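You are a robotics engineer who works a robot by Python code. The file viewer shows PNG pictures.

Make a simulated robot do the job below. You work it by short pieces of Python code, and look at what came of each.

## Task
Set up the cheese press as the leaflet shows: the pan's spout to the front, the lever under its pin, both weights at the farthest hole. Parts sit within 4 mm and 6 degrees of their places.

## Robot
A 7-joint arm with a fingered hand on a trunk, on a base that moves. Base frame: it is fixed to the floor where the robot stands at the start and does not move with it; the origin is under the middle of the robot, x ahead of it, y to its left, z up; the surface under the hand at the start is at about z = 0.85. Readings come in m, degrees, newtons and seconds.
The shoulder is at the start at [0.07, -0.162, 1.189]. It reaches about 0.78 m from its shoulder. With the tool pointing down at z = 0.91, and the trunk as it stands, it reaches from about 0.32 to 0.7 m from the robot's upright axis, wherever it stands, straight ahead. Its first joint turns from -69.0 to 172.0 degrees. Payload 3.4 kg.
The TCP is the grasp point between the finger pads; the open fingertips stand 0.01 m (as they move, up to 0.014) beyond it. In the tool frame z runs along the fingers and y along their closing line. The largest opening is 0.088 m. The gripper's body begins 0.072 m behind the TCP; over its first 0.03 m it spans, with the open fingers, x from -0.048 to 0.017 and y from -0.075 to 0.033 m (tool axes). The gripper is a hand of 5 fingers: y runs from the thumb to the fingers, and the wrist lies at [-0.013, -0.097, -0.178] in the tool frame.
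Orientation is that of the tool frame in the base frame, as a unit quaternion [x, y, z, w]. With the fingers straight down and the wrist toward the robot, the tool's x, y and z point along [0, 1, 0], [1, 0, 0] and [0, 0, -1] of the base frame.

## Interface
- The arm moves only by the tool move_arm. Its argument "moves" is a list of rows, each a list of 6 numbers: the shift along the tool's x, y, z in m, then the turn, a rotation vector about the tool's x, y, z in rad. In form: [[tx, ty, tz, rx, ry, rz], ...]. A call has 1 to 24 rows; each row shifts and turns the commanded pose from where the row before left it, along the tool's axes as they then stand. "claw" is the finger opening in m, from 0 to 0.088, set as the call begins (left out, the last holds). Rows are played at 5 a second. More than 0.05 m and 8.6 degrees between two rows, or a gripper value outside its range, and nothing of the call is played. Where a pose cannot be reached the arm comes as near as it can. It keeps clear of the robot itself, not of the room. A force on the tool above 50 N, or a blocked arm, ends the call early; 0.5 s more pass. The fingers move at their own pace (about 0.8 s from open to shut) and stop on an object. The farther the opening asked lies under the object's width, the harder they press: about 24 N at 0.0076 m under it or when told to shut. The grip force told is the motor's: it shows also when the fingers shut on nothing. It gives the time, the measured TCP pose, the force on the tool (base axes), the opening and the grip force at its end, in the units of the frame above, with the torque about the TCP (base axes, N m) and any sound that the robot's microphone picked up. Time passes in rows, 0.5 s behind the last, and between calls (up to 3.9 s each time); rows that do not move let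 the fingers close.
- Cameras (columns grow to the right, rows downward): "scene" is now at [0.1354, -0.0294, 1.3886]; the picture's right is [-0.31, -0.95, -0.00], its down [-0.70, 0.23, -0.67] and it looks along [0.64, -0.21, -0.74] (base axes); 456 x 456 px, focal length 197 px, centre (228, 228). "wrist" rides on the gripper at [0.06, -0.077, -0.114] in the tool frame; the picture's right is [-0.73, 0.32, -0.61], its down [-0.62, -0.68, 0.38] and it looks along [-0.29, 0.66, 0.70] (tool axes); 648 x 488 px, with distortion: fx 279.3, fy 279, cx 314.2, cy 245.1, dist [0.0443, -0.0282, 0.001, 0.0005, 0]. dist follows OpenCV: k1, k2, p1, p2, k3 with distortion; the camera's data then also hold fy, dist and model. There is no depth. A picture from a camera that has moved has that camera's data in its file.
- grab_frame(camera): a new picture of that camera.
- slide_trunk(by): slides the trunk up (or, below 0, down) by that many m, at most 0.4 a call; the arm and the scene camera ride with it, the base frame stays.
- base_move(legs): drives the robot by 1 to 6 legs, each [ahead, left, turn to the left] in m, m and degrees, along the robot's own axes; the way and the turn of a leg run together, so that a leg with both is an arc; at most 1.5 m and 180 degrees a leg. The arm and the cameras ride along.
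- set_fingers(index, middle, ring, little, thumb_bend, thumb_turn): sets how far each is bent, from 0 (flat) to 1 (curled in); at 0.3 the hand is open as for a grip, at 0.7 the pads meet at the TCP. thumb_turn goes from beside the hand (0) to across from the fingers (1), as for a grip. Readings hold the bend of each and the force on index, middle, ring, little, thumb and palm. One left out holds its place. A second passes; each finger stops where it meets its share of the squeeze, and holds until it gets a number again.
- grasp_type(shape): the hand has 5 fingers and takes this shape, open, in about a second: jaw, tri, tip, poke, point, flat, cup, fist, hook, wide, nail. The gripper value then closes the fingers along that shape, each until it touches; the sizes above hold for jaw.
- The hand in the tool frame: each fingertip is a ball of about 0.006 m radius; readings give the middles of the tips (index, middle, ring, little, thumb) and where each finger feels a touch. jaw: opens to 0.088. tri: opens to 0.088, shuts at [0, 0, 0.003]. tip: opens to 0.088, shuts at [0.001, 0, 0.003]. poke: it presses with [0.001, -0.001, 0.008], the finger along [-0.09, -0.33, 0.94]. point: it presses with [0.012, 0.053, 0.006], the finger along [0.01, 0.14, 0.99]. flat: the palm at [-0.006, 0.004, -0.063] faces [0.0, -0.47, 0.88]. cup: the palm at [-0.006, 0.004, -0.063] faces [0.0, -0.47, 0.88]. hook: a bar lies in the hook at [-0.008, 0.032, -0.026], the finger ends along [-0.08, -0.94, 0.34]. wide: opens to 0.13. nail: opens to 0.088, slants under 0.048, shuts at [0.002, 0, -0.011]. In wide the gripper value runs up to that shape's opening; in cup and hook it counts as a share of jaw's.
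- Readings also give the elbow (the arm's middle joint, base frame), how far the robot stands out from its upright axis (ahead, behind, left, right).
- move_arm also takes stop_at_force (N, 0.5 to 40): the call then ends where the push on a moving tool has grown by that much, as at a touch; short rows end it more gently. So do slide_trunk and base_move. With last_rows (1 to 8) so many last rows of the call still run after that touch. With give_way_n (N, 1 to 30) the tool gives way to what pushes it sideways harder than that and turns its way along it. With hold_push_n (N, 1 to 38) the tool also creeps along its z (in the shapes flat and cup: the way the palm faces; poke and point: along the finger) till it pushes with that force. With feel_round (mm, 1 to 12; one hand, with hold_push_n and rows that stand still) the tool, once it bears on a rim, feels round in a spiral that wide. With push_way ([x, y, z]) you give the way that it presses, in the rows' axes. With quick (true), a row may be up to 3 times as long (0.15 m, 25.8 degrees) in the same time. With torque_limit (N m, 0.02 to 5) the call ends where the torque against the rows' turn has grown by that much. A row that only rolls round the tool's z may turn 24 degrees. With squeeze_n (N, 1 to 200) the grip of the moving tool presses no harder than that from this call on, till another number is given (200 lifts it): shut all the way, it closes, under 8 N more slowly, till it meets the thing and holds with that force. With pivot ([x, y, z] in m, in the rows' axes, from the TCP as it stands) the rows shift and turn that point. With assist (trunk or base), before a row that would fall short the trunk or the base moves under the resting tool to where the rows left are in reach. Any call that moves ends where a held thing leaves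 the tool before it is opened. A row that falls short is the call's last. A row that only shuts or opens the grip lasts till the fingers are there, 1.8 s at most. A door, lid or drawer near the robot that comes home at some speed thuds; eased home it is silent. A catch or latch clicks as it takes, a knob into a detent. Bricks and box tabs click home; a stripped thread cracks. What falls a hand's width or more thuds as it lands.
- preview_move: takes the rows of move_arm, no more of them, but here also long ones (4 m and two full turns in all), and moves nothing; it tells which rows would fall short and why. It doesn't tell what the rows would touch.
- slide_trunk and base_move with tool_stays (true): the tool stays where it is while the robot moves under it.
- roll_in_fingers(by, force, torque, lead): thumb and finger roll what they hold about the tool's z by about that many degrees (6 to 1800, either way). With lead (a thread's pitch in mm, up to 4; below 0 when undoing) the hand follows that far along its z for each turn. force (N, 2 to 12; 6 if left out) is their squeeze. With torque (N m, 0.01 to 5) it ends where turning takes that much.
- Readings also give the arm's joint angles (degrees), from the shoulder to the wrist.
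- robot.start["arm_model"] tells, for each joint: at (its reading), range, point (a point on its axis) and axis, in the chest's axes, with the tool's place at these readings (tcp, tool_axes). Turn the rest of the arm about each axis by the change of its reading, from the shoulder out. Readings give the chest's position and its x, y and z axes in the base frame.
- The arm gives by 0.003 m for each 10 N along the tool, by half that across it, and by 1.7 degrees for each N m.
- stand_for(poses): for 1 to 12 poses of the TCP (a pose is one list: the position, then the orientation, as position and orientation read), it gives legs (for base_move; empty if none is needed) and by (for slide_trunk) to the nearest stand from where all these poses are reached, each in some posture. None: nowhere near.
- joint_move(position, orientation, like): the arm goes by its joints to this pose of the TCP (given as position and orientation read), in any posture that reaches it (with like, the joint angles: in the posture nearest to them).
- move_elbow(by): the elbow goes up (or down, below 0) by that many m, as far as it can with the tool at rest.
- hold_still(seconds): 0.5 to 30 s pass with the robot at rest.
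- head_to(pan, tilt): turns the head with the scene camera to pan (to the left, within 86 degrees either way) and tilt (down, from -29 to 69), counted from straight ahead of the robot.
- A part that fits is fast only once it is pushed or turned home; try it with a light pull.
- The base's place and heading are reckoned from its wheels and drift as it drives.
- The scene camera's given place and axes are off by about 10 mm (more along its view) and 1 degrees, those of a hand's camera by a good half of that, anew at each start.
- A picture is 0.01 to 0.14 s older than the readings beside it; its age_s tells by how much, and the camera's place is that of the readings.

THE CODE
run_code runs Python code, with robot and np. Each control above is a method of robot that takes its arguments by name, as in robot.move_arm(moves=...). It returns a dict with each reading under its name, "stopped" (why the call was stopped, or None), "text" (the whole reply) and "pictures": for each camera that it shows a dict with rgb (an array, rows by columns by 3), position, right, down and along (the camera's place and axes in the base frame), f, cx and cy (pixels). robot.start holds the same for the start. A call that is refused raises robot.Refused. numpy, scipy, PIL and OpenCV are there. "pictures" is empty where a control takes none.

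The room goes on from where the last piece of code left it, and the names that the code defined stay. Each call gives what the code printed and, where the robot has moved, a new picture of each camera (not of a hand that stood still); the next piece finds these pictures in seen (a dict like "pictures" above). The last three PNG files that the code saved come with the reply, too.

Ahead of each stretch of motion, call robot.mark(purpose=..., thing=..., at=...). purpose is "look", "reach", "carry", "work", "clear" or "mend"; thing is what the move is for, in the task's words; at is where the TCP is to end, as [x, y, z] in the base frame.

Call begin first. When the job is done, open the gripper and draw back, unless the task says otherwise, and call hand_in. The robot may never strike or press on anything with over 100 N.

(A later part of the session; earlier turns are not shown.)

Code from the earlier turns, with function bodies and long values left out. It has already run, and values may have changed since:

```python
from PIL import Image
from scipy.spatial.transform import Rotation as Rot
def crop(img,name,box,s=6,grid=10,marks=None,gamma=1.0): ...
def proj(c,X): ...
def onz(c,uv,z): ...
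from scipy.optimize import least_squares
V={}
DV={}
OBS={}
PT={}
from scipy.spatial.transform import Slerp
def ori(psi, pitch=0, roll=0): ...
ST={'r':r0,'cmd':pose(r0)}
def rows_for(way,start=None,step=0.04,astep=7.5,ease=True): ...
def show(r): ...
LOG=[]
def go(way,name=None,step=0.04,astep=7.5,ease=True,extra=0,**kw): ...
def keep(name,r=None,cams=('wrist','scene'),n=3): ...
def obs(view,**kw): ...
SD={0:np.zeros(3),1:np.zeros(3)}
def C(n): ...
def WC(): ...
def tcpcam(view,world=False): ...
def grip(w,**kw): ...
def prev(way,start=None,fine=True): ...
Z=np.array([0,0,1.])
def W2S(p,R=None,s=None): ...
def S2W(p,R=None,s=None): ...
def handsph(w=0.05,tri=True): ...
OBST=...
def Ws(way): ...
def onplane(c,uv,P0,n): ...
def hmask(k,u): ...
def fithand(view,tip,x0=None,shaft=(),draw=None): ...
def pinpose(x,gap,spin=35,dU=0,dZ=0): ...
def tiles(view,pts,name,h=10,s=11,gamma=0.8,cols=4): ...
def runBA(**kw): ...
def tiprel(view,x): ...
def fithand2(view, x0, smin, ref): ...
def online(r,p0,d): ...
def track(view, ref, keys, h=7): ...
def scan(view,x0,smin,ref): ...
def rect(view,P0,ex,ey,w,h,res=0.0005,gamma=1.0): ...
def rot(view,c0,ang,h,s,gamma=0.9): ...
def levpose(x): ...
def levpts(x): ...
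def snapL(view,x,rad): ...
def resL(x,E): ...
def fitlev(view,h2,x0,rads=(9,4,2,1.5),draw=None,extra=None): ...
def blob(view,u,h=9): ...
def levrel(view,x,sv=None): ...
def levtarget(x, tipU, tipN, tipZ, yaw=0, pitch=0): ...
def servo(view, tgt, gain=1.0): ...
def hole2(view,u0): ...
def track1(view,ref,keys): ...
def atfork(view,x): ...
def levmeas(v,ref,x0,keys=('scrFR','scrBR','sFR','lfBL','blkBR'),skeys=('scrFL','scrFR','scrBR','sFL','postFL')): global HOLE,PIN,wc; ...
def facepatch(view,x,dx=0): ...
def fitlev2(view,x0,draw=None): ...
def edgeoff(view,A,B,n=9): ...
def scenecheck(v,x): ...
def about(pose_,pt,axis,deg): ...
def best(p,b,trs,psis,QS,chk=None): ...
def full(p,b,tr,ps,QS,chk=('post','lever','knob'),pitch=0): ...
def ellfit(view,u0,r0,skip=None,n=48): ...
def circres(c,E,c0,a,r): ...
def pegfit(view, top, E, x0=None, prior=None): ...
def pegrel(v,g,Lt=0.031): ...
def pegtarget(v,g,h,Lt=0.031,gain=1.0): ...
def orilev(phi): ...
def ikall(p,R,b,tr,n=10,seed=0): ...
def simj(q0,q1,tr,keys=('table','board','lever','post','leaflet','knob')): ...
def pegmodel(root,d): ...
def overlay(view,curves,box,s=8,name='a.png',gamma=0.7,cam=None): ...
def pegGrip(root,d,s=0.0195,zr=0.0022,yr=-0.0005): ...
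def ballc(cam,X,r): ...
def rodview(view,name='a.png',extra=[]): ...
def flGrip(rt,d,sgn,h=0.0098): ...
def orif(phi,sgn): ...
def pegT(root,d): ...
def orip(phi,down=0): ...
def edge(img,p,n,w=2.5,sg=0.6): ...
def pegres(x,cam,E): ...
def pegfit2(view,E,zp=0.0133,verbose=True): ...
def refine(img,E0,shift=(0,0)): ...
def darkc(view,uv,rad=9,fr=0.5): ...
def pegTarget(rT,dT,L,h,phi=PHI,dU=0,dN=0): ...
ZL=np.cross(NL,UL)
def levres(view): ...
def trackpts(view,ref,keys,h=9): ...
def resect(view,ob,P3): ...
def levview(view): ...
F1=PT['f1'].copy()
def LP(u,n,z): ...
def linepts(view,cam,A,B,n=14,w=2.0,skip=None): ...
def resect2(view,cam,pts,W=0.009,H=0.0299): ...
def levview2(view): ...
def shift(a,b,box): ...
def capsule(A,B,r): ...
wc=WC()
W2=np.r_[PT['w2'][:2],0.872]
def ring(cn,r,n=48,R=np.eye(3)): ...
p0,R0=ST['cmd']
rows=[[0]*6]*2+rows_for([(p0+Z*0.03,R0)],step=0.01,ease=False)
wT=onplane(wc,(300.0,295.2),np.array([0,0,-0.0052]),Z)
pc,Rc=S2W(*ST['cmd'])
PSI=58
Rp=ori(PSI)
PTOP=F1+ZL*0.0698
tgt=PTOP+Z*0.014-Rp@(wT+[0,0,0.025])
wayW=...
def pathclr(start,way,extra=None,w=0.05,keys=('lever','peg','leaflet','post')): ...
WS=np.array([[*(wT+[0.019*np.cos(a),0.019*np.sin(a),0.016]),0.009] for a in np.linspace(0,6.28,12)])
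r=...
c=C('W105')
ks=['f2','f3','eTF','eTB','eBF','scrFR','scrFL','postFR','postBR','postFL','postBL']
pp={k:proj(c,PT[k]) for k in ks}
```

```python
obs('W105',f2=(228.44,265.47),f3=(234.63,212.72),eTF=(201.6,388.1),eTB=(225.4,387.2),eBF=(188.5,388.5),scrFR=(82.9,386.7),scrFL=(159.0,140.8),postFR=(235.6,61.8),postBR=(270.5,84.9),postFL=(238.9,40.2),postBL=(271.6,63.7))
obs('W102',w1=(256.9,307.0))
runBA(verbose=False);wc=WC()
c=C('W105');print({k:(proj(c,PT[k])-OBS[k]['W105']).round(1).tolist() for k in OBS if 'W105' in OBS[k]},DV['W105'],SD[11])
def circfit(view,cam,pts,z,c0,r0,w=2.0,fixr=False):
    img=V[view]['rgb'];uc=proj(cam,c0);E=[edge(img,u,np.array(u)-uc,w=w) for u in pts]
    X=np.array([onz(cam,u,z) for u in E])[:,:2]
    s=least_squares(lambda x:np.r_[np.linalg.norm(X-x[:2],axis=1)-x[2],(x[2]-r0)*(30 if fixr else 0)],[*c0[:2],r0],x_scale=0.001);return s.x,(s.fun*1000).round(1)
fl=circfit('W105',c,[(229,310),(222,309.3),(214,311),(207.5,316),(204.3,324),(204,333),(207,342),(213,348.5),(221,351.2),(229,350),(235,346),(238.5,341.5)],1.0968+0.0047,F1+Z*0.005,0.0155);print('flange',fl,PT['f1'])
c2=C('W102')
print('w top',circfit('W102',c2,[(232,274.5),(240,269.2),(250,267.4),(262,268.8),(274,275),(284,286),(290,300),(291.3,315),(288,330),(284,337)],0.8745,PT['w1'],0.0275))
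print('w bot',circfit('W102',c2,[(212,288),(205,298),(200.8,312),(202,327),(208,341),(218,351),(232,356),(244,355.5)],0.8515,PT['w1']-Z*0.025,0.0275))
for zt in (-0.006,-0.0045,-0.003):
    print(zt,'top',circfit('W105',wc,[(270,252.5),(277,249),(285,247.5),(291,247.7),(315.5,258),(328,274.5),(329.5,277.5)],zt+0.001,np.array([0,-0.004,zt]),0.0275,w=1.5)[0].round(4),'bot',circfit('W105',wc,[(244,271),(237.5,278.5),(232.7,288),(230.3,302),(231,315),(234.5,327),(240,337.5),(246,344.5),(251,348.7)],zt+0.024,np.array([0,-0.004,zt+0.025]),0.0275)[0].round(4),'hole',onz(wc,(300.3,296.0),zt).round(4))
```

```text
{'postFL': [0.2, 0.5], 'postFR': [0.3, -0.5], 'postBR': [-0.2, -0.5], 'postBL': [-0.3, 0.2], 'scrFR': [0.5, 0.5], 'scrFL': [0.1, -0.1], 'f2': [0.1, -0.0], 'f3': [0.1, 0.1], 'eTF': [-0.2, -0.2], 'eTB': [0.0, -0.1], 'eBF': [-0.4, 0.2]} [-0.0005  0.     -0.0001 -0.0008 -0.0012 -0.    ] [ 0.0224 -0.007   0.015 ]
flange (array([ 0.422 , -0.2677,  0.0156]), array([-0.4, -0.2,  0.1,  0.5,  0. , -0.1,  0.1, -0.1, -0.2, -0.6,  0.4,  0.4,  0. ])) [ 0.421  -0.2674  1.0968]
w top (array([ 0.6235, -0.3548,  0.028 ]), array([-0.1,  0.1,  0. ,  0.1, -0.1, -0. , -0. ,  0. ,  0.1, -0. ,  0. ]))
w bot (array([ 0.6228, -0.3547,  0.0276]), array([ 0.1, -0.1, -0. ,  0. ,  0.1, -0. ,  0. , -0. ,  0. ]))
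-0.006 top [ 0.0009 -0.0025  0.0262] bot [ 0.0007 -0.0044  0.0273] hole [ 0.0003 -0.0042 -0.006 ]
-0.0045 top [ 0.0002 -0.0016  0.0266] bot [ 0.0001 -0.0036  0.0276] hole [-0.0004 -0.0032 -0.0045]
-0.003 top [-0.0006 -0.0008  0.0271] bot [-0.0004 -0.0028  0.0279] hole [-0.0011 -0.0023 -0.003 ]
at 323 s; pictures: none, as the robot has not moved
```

```python
FLc=np.array([0.4219,-0.2677,1.1015]);PTOP=FLc+ZL*0.0648
crop(V['S101']['rgb'],'a.png',(148,200,178,240),22,grid=5,marks=proj(C('S101'),[PTOP,FLc]))
wB=np.array([0,-0.0036,0.0205])
pw,Rw=tcpcam('W105',True);print('offset mm',((pw+Rw@wB-PTOP)*1000).round(1),Rw[:,2])
yv=Rp[:,1]-ZL*(Rp[:,1]@ZL);yv/=np.linalg.norm(yv);RW=np.array([np.cross(yv,-ZL),yv,-ZL]).T
a=servo('W105',(PTOP+ZL*0.006-RW@wB,RW));b=servo('W105',(FLc-ZL*0.003-RW@wB,RW))
print(a[0]-S2W(*ST['cmd'])[0])
r=go(Ws([a,(a[0]-ZL*0.014,a[1])]),step=0.005,ease=False,stop_at_force=3);keep('106',n=2)
crop(V['W106']['rgb'],'b.png',(195,235,345,385),6,gamma=0.55)
```

```text
offset mm [-2.8 -0.3 15.4] [ 0.0016  0.0038 -1.    ]
[ 0.0028  0.0002 -0.0094]
t 324.3 p [ 0.4022 -0.2658  1.179 ] err mm [-1.5 -1.   2. ] deg [ 0.3  0.  -0.1] F [-0.5, 0.1, -4.5] T [-0.02, -0.02, -0.03] w 0.0404 g 24.1 ff [11.3, 12.9, 0.0, 0.0, 23.4, 0.1] stopped None
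   q [97.9, 31.1, -90.7, 118.3, 77.3, -57.8, 35.3] elbow [0.3119, -0.6125, 1.3516] chest [-0.0279, -0.3124, 1.3152]
   > touch: [[0.0071, 0.0229, 0.003], [-0.008, 0.0229, 0.0033], -, -, [-0.0005, -0.0292, 0.0034]]
   > joints allow a turn about the tool's z of: [130.0, -90.0]
at 324 s; pictures: scene, wrist, a.png, b.png
```

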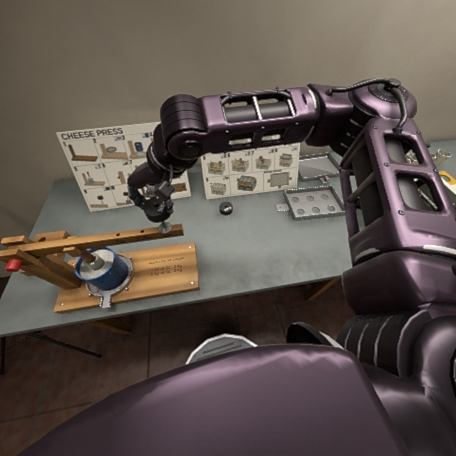

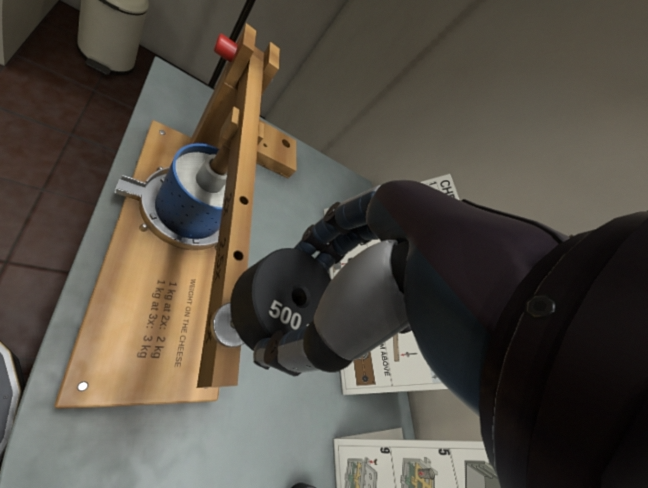

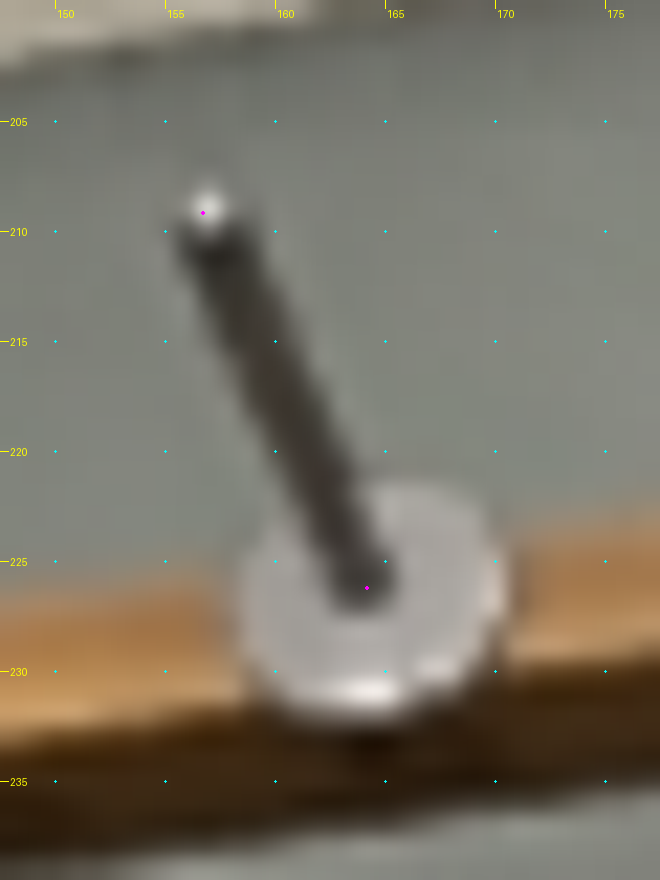

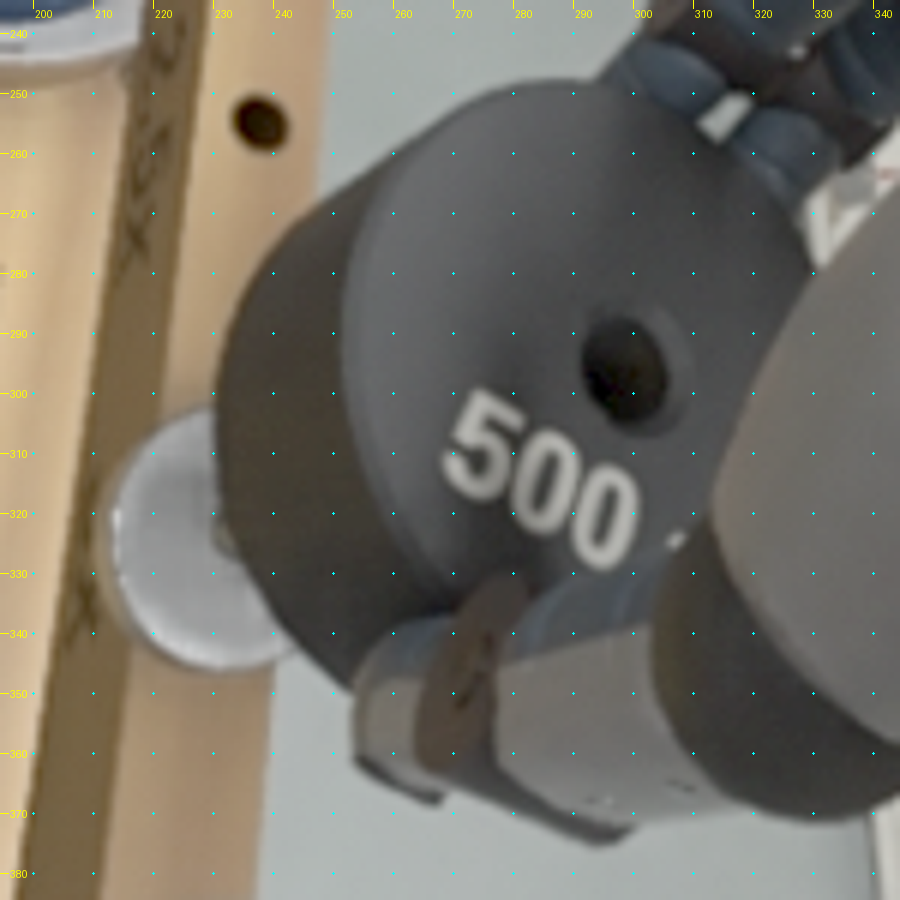

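```python
p0=S2W(*ST['cmd'])[0]
r=go(Ws([b]),step=0.005,ease=False,stop_at_force=3.2)
if r['stopped']: ST['cmd']=W2S(online(r,p0,-ZL),b[1])
keep('107',n=2)
pw,Rw=tcpcam('W107',True);print('weight bottom above flange mm',((pw+Rw@wB-FLc)*1000).round(1))
crop(V['W107']['rgb'],'b.png',(195,195,365,385),5,gamma=0.55)
```

```text
t 327.4 p [ 0.4017 -0.2642  1.124 ] err mm [-2.1  0.2  6.8] deg [ 0.3  0.  -0.1] F [0.3, 0.8, -3.1] T [0.05, -0.03, 0.0] w 0.0404 g 23.9 ff [11.3, 12.5, 0.0, 0.0, 23.1, 0.0] stopped stopped in row 12: the force on the tool changed by as much as was asked; the commanded pose now lies on the row's line, as far along as the tool got
   q [91.9, 31.0, -94.9, 118.8, 67.9, -54.3, 37.8] elbow [0.3193, -0.6115, 1.32] chest [-0.028, -0.3128, 1.3143]
   > touch: [[0.0065, 0.0231, 0.0029], [-0.0072, 0.0231, 0.0031], -, -, [-0.0002, -0.0313, 0.0027]]
   > joints allow a turn about the tool's z of: [140.0, -110.0]
   > stopped in row 12: the force on the tool changed by as much as was asked; the commanded pose now lies on the row's line, as far along as the tool got
weight bottom above flange mm [-0.1 -0.6  0.9]
at 327 s; pictures: scene, wrist, b.png
```

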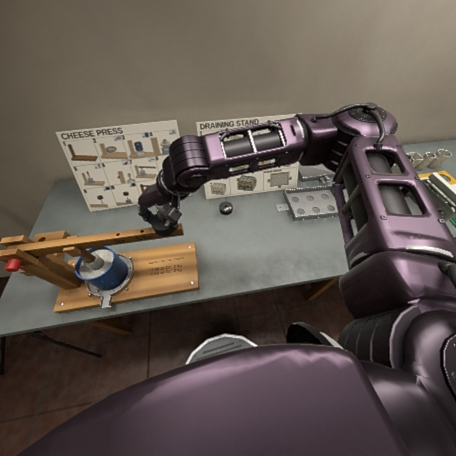

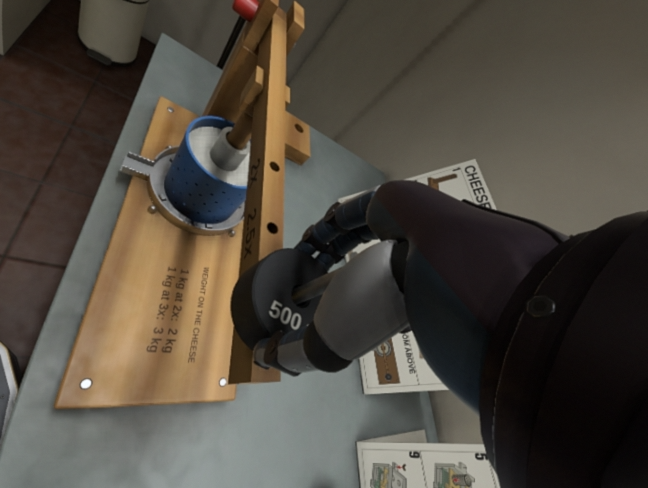

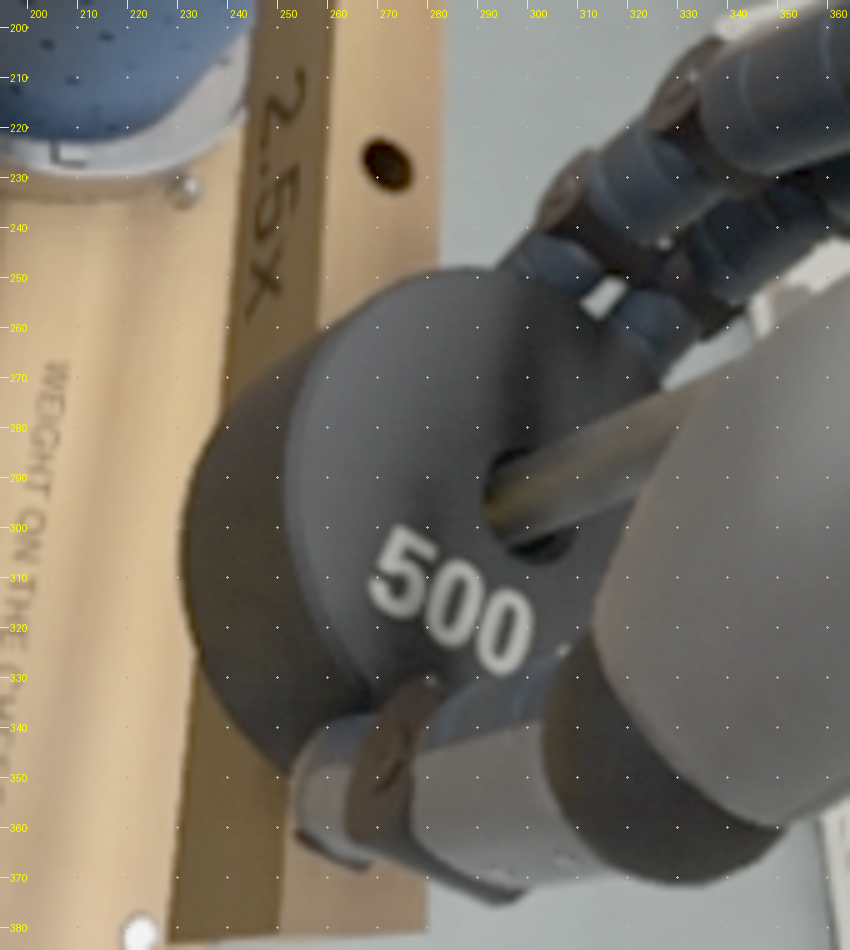

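```python
pc,Rc=S2W(*ST['cmd'])
OBST['wts']=capsule(FLc+Z*0.012,FLc+Z*0.013,0.03)
up=pc+ZL*0.066
wayW=[(up,Rc),(np.array([0.47,-0.32,1.195]),ori(50)),(np.array([0.575,-0.42,1.08]),ori(33)),(W2+Z*0.05,ori(20))]
print(pathclr((up,Rc),wayW[1:],w=0.074,keys=('lever','peg','leaflet','wts')),pathclr((pc,Rc),wayW[:1],w=0.074,keys=('peg',)))
if prev(Ws(wayW)):
    robot.mark(purpose='clear',thing='first weight',at=W2S(up).round(3).tolist())
    r=grip(0.074)
    r=go(Ws(wayW[:1]),step=0.025)
    keep('108',n=2)
    if not r['stopped']:
        robot.mark(purpose='reach',thing='second weight',at=W2S(W2).round(3).tolist())
        r=go(Ws(wayW[1:]),'109',step=0.04,extra=1)
        c=C('W109');u=proj(c,PT['w2']).round().astype(int)
        overlay('W109',[ring(PT['w2'],0.0276),ring(PT['w2'],0.005,16),ring(PT['w2']-Z*0.025,0.0276)],(u[0]-60,u[1]-55,u[0]+60,u[1]+55),8,gamma=0.6)
    Image.fromarray(V['W108']['rgb']).resize((1296,976),Image.BICUBIC).save('c.png')
```

```text
{'lever': (0.081, 0, np.float64(0.0), 20), 'peg': (0.032, 0, np.float64(0.0), 20), 'leaflet': (0.109, 2, np.float64(0.8), 4), 'wts': (0.044, 0, np.float64(0.0), 20)} {'peg': (0.014, 0, np.float64(0.0), 25)}
13 rows: every row is in reach
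t 328.9 p [ 0.402  -0.2641  1.1237] err mm [-1.8  0.3 -0.3] deg [ 0.3  0.  -0.1] F [-0.3, 0.0, -1.0] T [-0.01, 0.02, 0.0] w 0.0747 g 0.1 ff [0.0, 0.1, 0.0, 0.0, 0.0, 0.0] stopped None
   q [91.9, 31.0, -95.0, 118.6, 68.0, -54.2, 37.6] elbow [0.315, -0.6082, 1.3197] chest [-0.0285, -0.3126, 1.3144]
   > mean force: [-0.05, -0.22, -0.41]
   > joints allow a turn about the tool's z of: [140.0, -110.0]
   tips [[0.007, 0.043, 0.004], [-0.0067, 0.0425, 0.0048], [-0.0208, -0.0065, -0.047], [-0.0304, -0.0079, -0.0532], [-0.0002, -0.044, 0.0018]] [0.36, 0.36, 0.95, 0.97, 0.37, 0.98]
t 330.7 p [ 0.4011 -0.2663  1.187 ] err mm [-2.6 -1.3 -3. ] deg [ 0.3  0.  -0.2] F [1.3, 0.4, 0.0] T [0.0, -0.02, -0.01] w 0.0747 g 0.0 ff [0.1, 0.1, 0.1, 0.0, 0.1, 0.0] stopped None
   q [98.9, 31.2, -89.5, 118.0, 79.1, -58.8, 34.7] elbow [0.3146, -0.6126, 1.3569] chest [-0.0284, -0.3126, 1.3144]
   > joints allow a turn about the tool's z of: [130.0, -90.0]
t 334.4 p [ 0.6093 -0.4859  0.9213] err mm [-0.9 -2.4 -0.7] deg [ 0.2  0.  -0.1] F [0.3, 0.8, -0.5] T [-0.02, -0.03, 0.01] w 0.0747 g 0.1 ff [0.0, 0.0, 0.1, 0.1, 0.1, 0.0] stopped None
   q [68.9, 30.7, -96.5, 55.9, 74.5, -29.2, 14.5] elbow [0.2961, -0.6095, 1.2096] chest [-0.0262, -0.3126, 1.3147]
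   > joints allow a turn about the tool's z of: [0.0, 0.0]
at 334 s; pictures: scene, wrist, a.png, c.png
```

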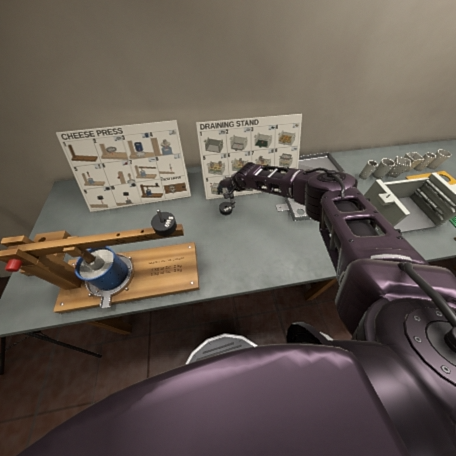

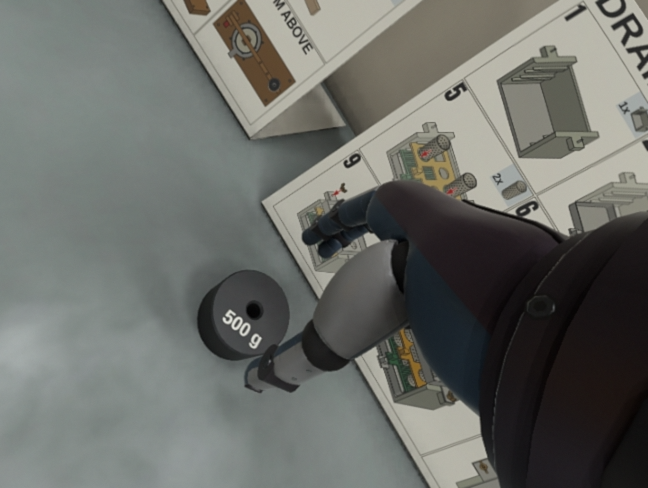

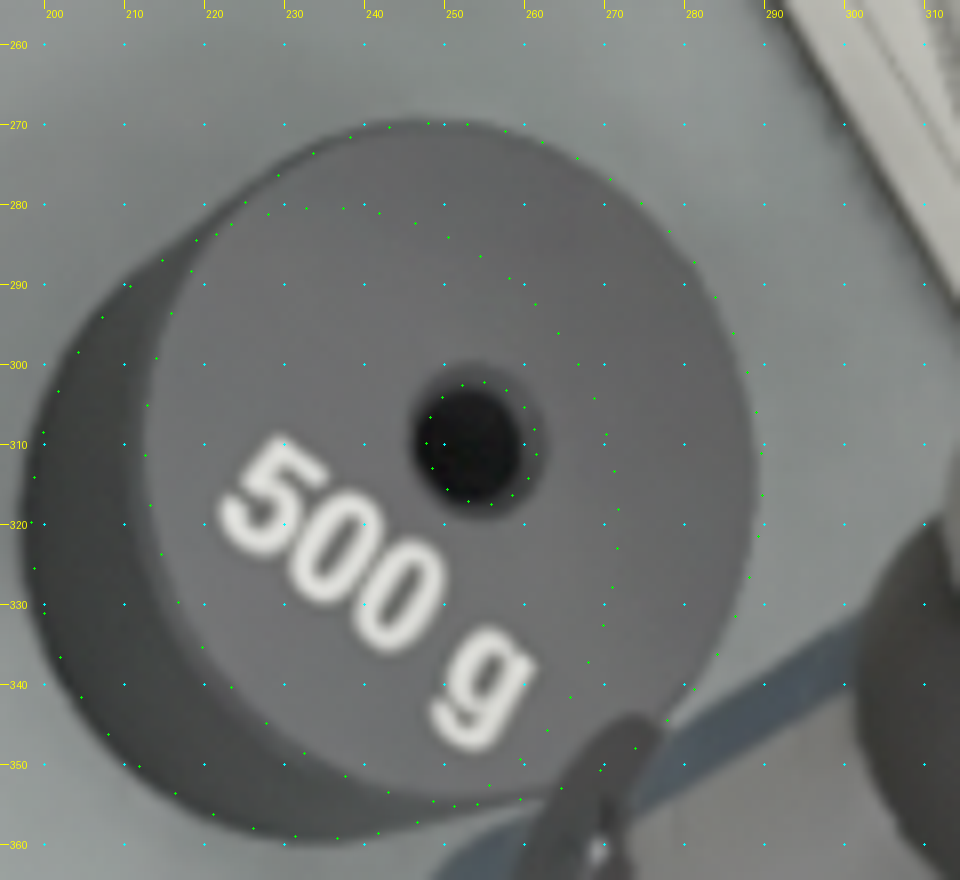

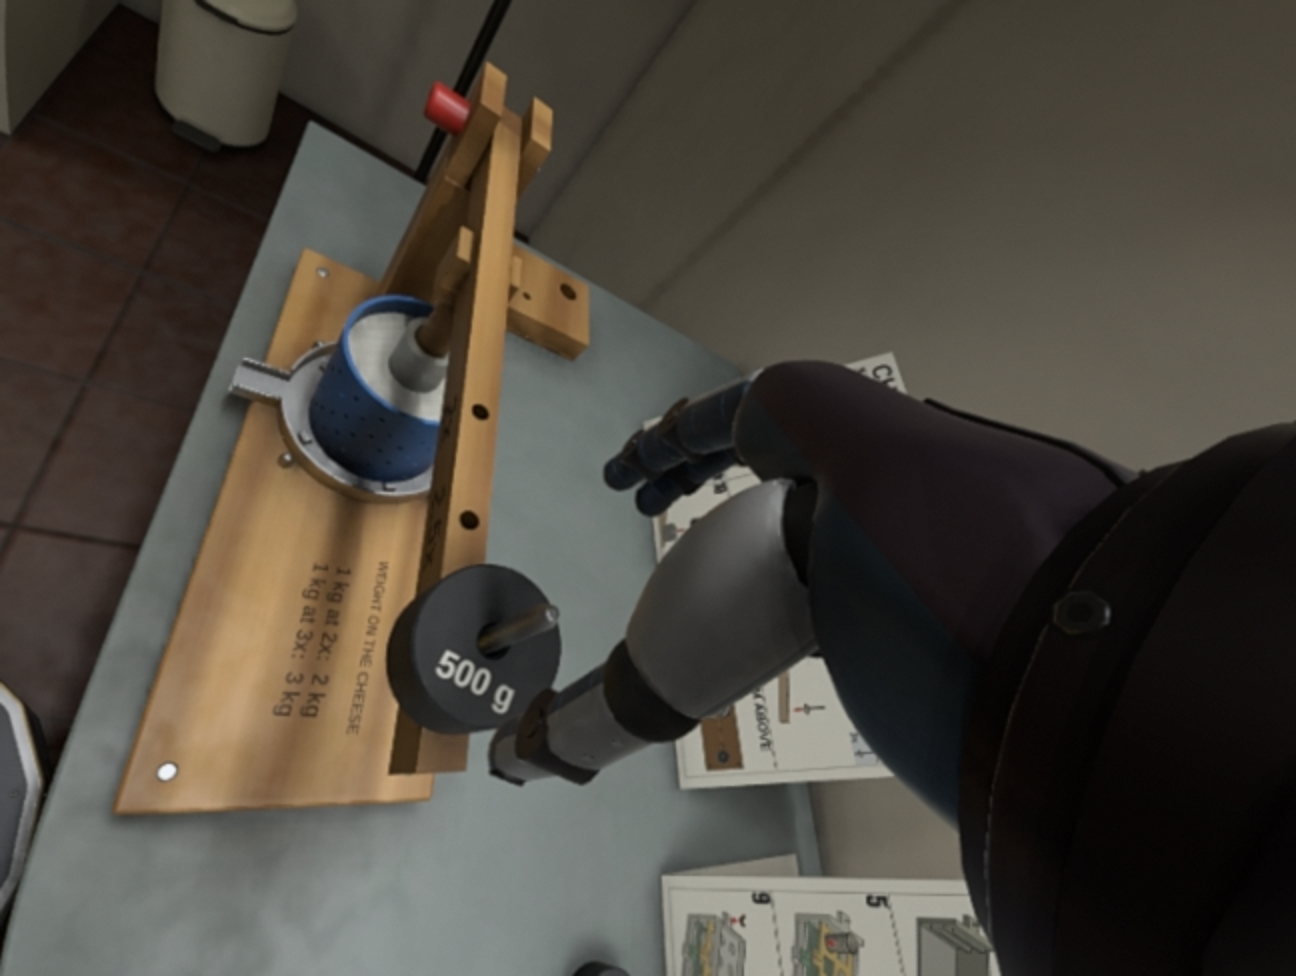

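```python
c=C('W108');ks=['f2','f3','eTF','eTB','eBF','scrFR','scrFL','postFR','postBR','postFL','postBL']
st=trackpts('W108','W105',['scrFR','scrFL','postFR','postBR','postFL','postBL'],h=5);obs('W108',**st)
obs('W109',w2=(254.3,309.6))
runBA(verbose=False);wc=WC();c=C('W108')
print({k:(proj(c,PT[k])-OBS[k]['W108']).round(1).tolist() for k in st},DV['W108'])
for k in('f2','f3'): print(k,darkc('W108',proj(c,PT[k]))[0]-proj(c,PT[k]))
overlay('W108',pegmodel(FLc,ZL)[2:5]+[ring(FLc+Z*0.025,0.0276),ring(FLc,0.0276)],(185,275,290,395),8,gamma=0.55)
```

```text
{'scrFR': [0.2, 0.2], 'scrFL': [0.1, -0.1], 'postFR': [0.3, -0.3], 'postBR': [0.0, 0.1], 'postFL': [-0.3, 0.0], 'postBL': [-0.4, 0.3]} [-0.0001 -0.0011 -0.0011 -0.0024 -0.0001  0.0011]
f2 [0.7015 1.3765]
f3 [0.2292 0.8488]
at 334 s; pictures: a.png
```

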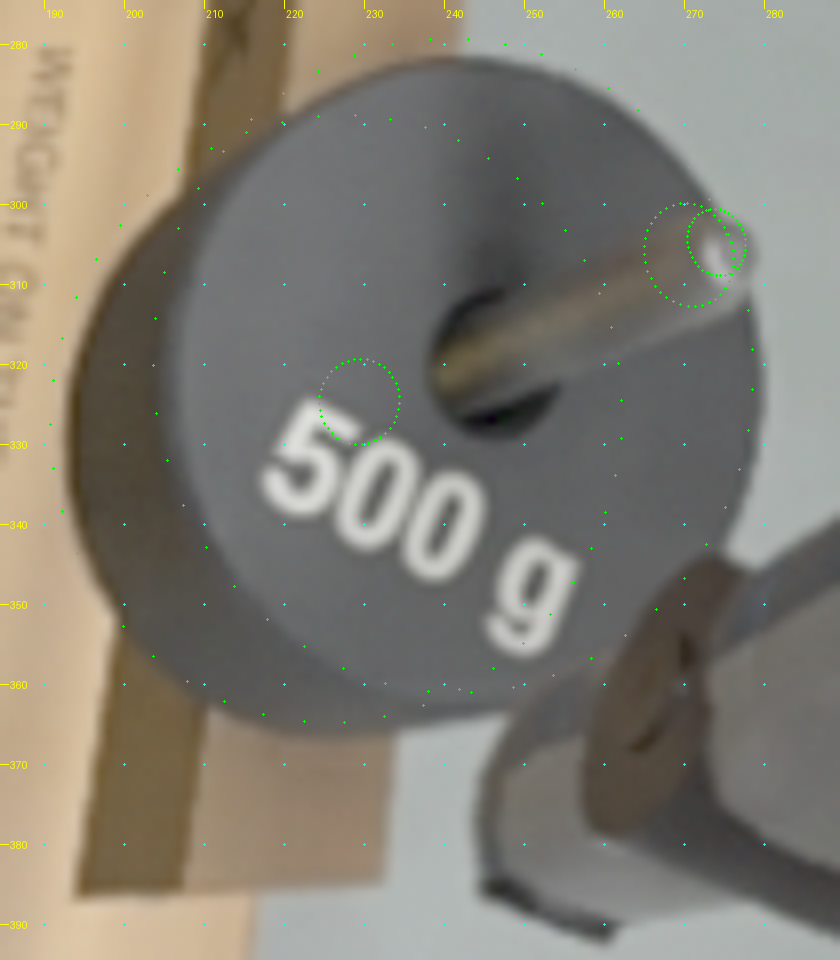

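```python
c=C('W109');w2c=onz(c,(254.3,309.6),0.8755);print(w2c)
G=(np.r_[w2c[:2],0.8695]+ori(20)@[0,0.0,0],ori(20))
pc,Rc=servo('W109',G)
r=go(Ws([(pc,Rc)]),step=0.02)
r=robot.move_arm(moves=[[0]*6]*3,claw=0.0);ST['r']=r;LOG.append(r);show(r);print(r['fingertips'])
keep('110',n=2)
crop(V['W110']['rgb'],'a.png',(210,230,370,390),6,gamma=0.6)
```

```text
[ 0.6348 -0.4808  0.8755]
t 335.3 p [ 0.6087 -0.4832  0.868 ] err mm [-1.1 -1.6 -1.4] deg [0.2 0.2 0. ] F [0.1, 0.3, -0.6] T [0.0, 0.01, 0.01] w 0.0747 g 0.0 ff [0.1, 0.0, 0.0, 0.1, 0.1, 0.0] stopped None
   q [61.9, 24.0, -93.0, 42.0, 82.0, -24.5, 1.2] elbow [0.2959, -0.5763, 1.1725] chest [-0.0261, -0.3124, 1.3147]
   > joints allow a turn about the tool's z of: [0.0, 0.0]
t 337.3 p [ 0.6078 -0.4837  0.8687] err mm [-2.  -2.1 -0.7] deg [ 0.2  0.2 -0. ] F [-0.3, -1.0, 0.6] T [0.03, 0.01, 0.0] w 0.0425 g 24.0 ff [12.1, 11.9, 0.1, 0.0, 23.4, 0.0] stopped None
   q [62.0, 24.0, -93.0, 42.1, 81.8, -24.5, 1.5] elbow [0.2959, -0.5763, 1.1725] chest [-0.0262, -0.3127, 1.3147]
   > mean force: [0.25, -0.02, -0.07]
   > touch: [[0.0078, 0.026, 0.0035], [-0.0058, 0.0256, 0.0033], -, -, [-0.0003, -0.0281, 0.0032]]
   > joints allow a turn about the tool's z of: [0.0, 0.0]
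[[0.0083, 0.0275, 0.0034], [-0.0067, 0.029, 0.0033], [-0.0206, -0.0068, -0.0503], [-0.0296, -0.0071, -0.0556], [-0.0011, -0.0305, 0.0029]]
at 337 s; pictures: scene, wrist, a.png
```

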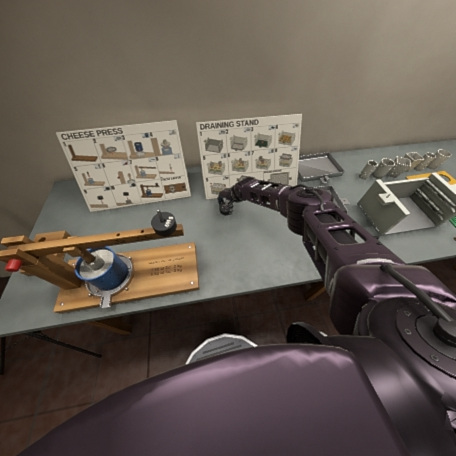

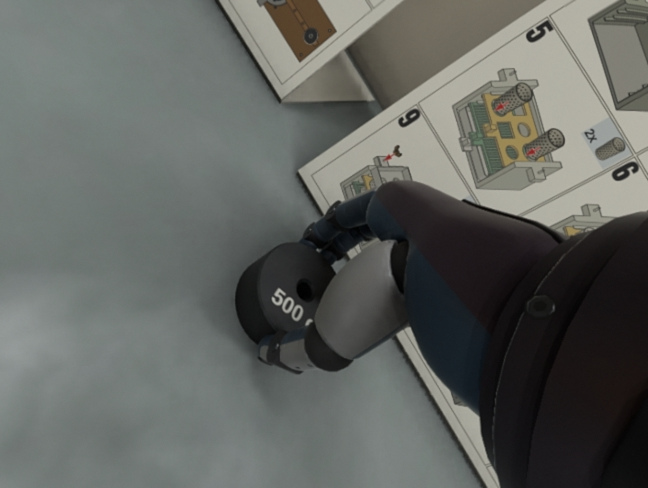

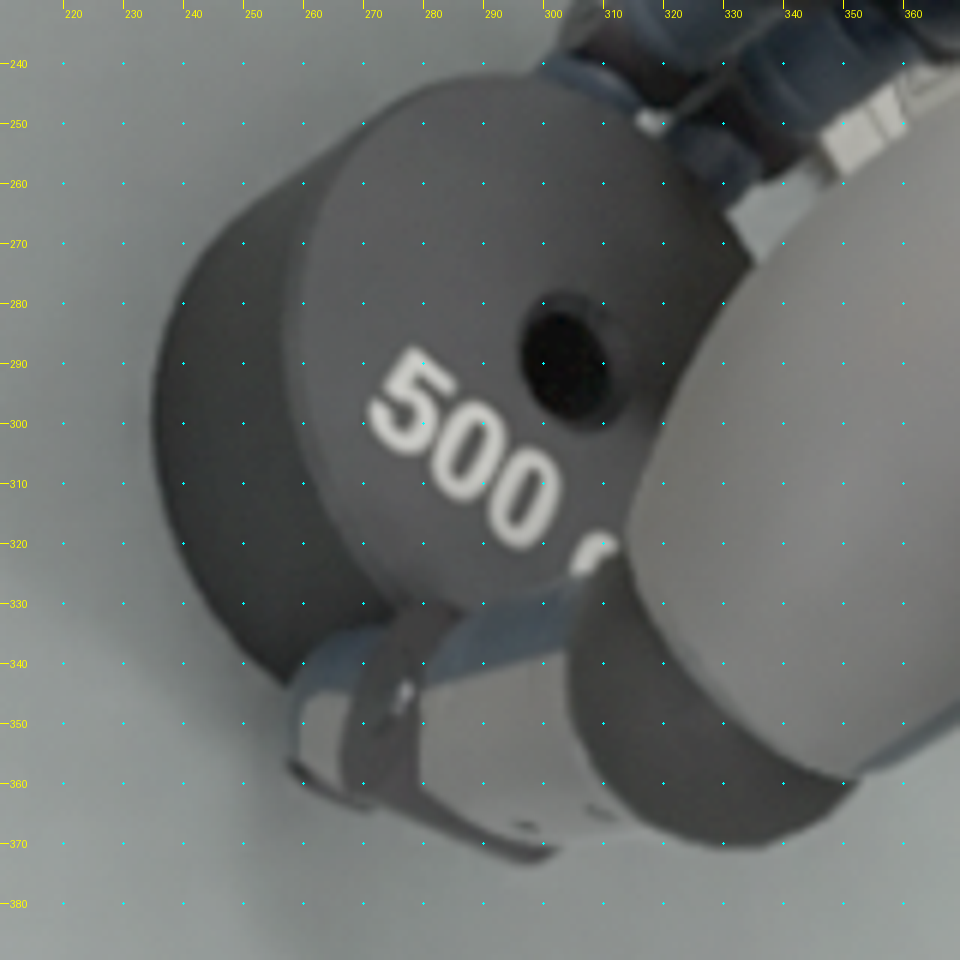

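```python
wT=onplane(wc,(305.2,289.8),np.array([0,0,-0.0062]),Z);print('weight top centre in tool',wT)
PT2=onplane(C('W108'),(275.3,306.5),PTOP-Z*0.001,Z);print(PT2,PTOP)
pc,Rc=S2W(*ST['cmd'])
tgt=PT2+Z*0.013-RW@(wT+[0,0,0.025])+[0.002,0.0005,0]
robot.mark(purpose='carry',thing='second weight',at=W2S(tgt-Z*0.052).round(3).tolist())
wayW=[(pc+Z*0.04,Rc),(np.array([0.585,-0.43,1.07]),ori(32)),(np.array([0.52,-0.365,1.175]),ori(45)),(np.array([0.465,-0.305,1.21]),ori(53)),(tgt,RW)]
print(pathclr((pc,Rc),wayW,WS,keys=('lever','peg','leaflet','wts')))
if prev(Ws(wayW)):
    r=go(Ws(wayW),step=0.035,extra=1);keep('111',n=3);print(r['fingertips'])
    c=C('W111');overlay('W111',[ring(PT2,0.003,12),ring(FLc+Z*0.024,0.0276),ring(FLc-Z*0.001,0.0276)],(175,225,345,395),6,gamma=0.55)
```

```text
weight top centre in tool [-0.0007  0.0005 -0.0062]
[ 0.423  -0.269   1.1653] [ 0.4218 -0.2682  1.1663]
{'lever': (0.079, 4, np.float64(1.0), 55), 'peg': (0.012, 4, np.float64(0.9), 49), 'leaflet': (0.119, 1, np.float64(0.2), 4), 'wts': (0.035, 4, np.float64(1.0), 50)}
13 rows: every row is in reach
t 341.0 p [ 0.4005 -0.269   1.1971] err mm [-2.  -1.5  0. ] deg [ 0.2  0.2 -0.2] F [-0.4, 0.4, -5.3] T [0.0, -0.05, 0.01] w 0.0407 g 23.5 ff [11.6, 11.4, 0.1, 0.0, 22.1, 0.1] stopped None
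   q [101.4, 31.9, -90.1, 118.4, 81.3, -58.1, 34.6] elbow [0.3091, -0.6153, 1.3679] chest [-0.0273, -0.3128, 1.3102]
   > touch: [[0.0076, 0.0254, 0.0029], [-0.0071, 0.0249, 0.0022], -, -, [0.0001, -0.0277, 0.0037]]
   > joints allow a turn about the tool's z of: [130.0, -90.0]
[[0.0069, 0.0279, 0.0031], [-0.0087, 0.0281, 0.0039], [-0.0209, -0.0035, -0.0549], [-0.0304, -0.0056, -0.059], [-0.0001, -0.0319, 0.0029]]
at 341 s; pictures: scene, wrist, a.png
```

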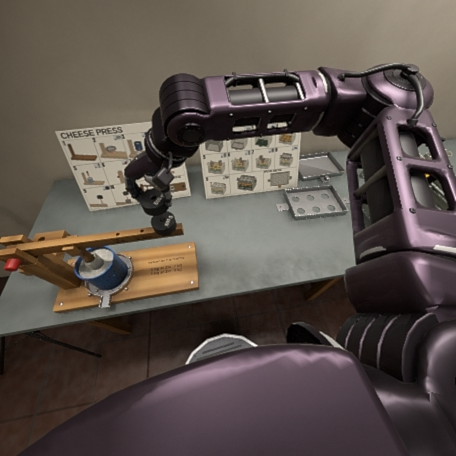

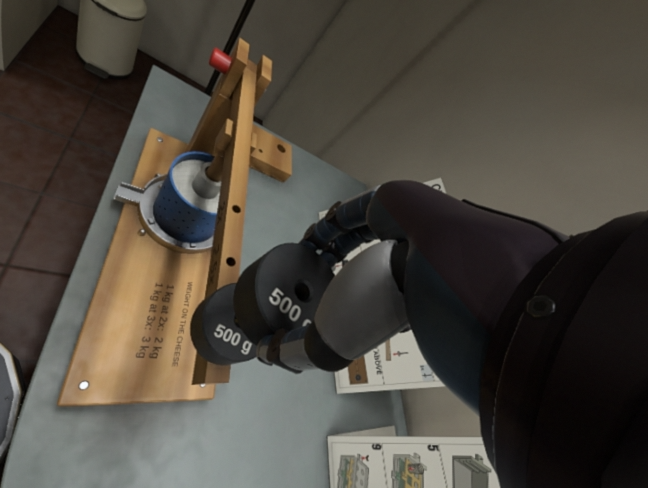

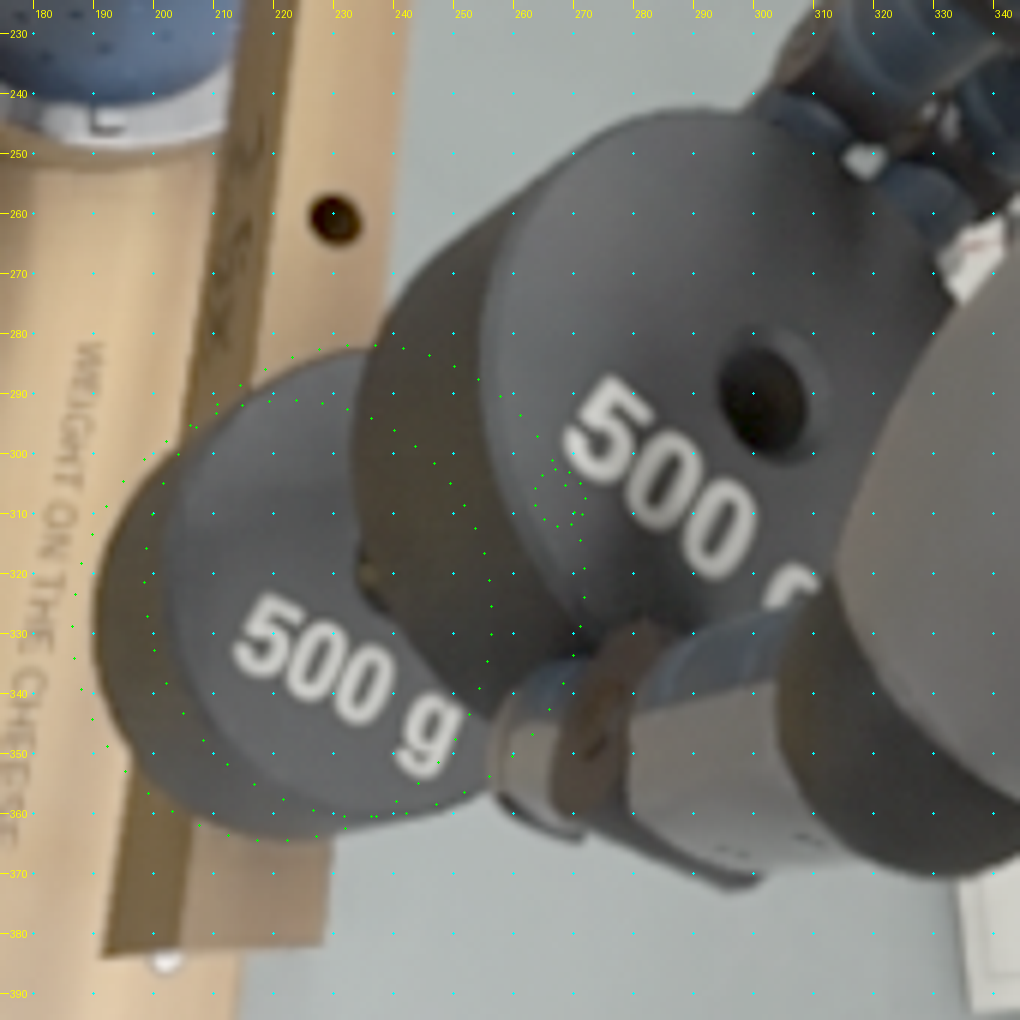

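```python
st=trackpts('W111','W105',['scrFR','scrFL','postFR','postBR','postFL','postBL'],h=5);obs('W111',**st)
runBA(verbose=False);wc=WC();c=C('W111');c8=C('W108');print(DV['W111'])
PT2=onplane(c8,(275.3,306.5),PTOP-Z*0.001,Z)
def tm(view,ref,u,p,h=8):
    OBS['_t']={ref:np.array(u,float)};PT['_t']=p;o=trackpts(view,ref,['_t'],h=h)['_t'];OBS.pop('_t');PT.pop('_t');return o
ds=[]
for nm,u,z in (('f2',darkc('W108',proj(c8,PT['f2']))[0],1.0965),('5',(223,332),1.1255),('00',(234,340),1.1255),('eTB',(232.3,384.8),1.095),('eBF',(193.8,386.6),1.065)):
    X=onz(c8,u,z);v=tm('W111','W108',u,X,h=6);d=onz(c,v,z)-X;ds.append(d);print(nm,(d*1000).round(1))
dl=np.mean(ds[1:3],0)
for zt in (-0.007,-0.006,-0.005,-0.004):
    print(zt,'bot',circfit('W111',wc,[(246,267.5),(240,274.5),(235.3,284),(233,297),(233.5,309),(240,327),(245,335),(250,340.5),(254.5,344)],zt+0.024,np.array([0,-0.001,zt+0.025]),0.0275)[0].round(4),'hole',onz(wc,(303.5,290.5),zt).round(4))
```

```text
[-0.0004 -0.0007 -0.0001 -0.0018 -0.0004  0.0004]
f2 [ 0.1 -0.1  0. ]
5 [0.1 0.  0. ]
00 [ 0.1 -0.1  0. ]
eTB [-0.  -0.1  0. ]
eBF [0.2 0.1 0. ]
-0.007 bot [ 0.0012 -0.0023  0.027 ] hole [ 0.0004 -0.0011 -0.007 ]
-0.006 bot [ 0.0008 -0.0017  0.0272] hole [-0.0001 -0.0004 -0.006 ]
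-0.005 bot [ 0.0004 -0.0012  0.0274] hole [-0.0005  0.0003 -0.005 ]
-0.004 bot [-0.     -0.0006  0.0276] hole [-0.001  0.001 -0.004]
at 341 s; pictures: none, as the robot has not moved
```

```python
wB=np.array([0.0003,-0.0011,0.0193])
pw,Rw=tcpcam('W111',True);print('offset mm',((pw+Rw@wB-PT2)*1000).round(1))
BOT=PT2-ZL*(0.0648-0.025)
a=servo('W111',(PT2+ZL*0.006-RW@wB,RW));b=servo('W111',(BOT-ZL*0.004-RW@wB,RW))
p0=a[0]
r=go(Ws([a,(a[0]-ZL*0.014,a[1])]),step=0.005,ease=False,stop_at_force=3)
if not r['stopped'] and r['force'][2]<-3.5:
    r=go(Ws([b]),step=0.005,ease=False,stop_at_force=3.5)
if r['stopped']: ST['cmd']=W2S(online(r,p0,-ZL),b[1])
keep('112',n=2)
pw,Rw=tcpcam('W112',True);print('weight bottom above first weight mm',((pw+Rw@wB-BOT)*1000).round(1))
crop(V['W112']['rgb'],'b.png',(195,195,365,385),5,gamma=0.55)
```

```text
offset mm [-1.6 -1.4 12.8]
t 342.6 p [ 0.4038 -0.2671  1.1759] err mm [-0.3 -1.1 -0.4] deg [ 0.1  0.4 -0.1] F [0.2, 0.7, -4.9] T [0.02, -0.02, -0.01] w 0.0407 g 24.2 ff [11.6, 11.4, 0.0, 0.1, 22.1, 0.1] stopped None
   q [99.0, 31.4, -91.6, 118.1, 78.3, -57.1, 34.9] elbow [0.3126, -0.6113, 1.3539] chest [-0.0273, -0.3126, 1.3102]
   > touch: [[0.0065, 0.0252, 0.0032], [-0.0076, 0.025, 0.0027], -, -, [0.0, -0.0274, 0.0035]]
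   > joints allow a turn about the tool's z of: [130.0, -100.0]
t 344.9 p [ 0.4022 -0.2678  1.1453] err mm [-1.9 -2.   4.8] deg [ 0.2  0.3 -0.1] F [-0.3, 0.5, -2.7] T [0.07, -0.04, -0.04] w 0.0404 g 23.8 ff [12.1, 11.6, 0.1, 0.1, 22.7, 0.1] stopped stopped in row 8: the force on the tool changed by as much as was asked; the commanded pose now lies on the row's line, as far along as the tool got
   q [95.1, 31.4, -93.4, 118.8, 72.7, -55.5, 36.5] elbow [0.3165, -0.6136, 1.3342] chest [-0.0275, -0.3128, 1.3102]
   > touch: [[0.0069, 0.0252, 0.0031], [-0.007, 0.0258, 0.003], -, -, [-0.0003, -0.0284, 0.0027]]
   > joints allow a turn about the tool's z of: [130.0, -100.0]
   > stopped in row 8: the force on the tool changed by as much as was asked; the commanded pose now lies on the row's line, as far along as the tool got
weight bottom above first weight mm [1.  0.  1.6]
at 345 s; pictures: scene, wrist, b.png
```

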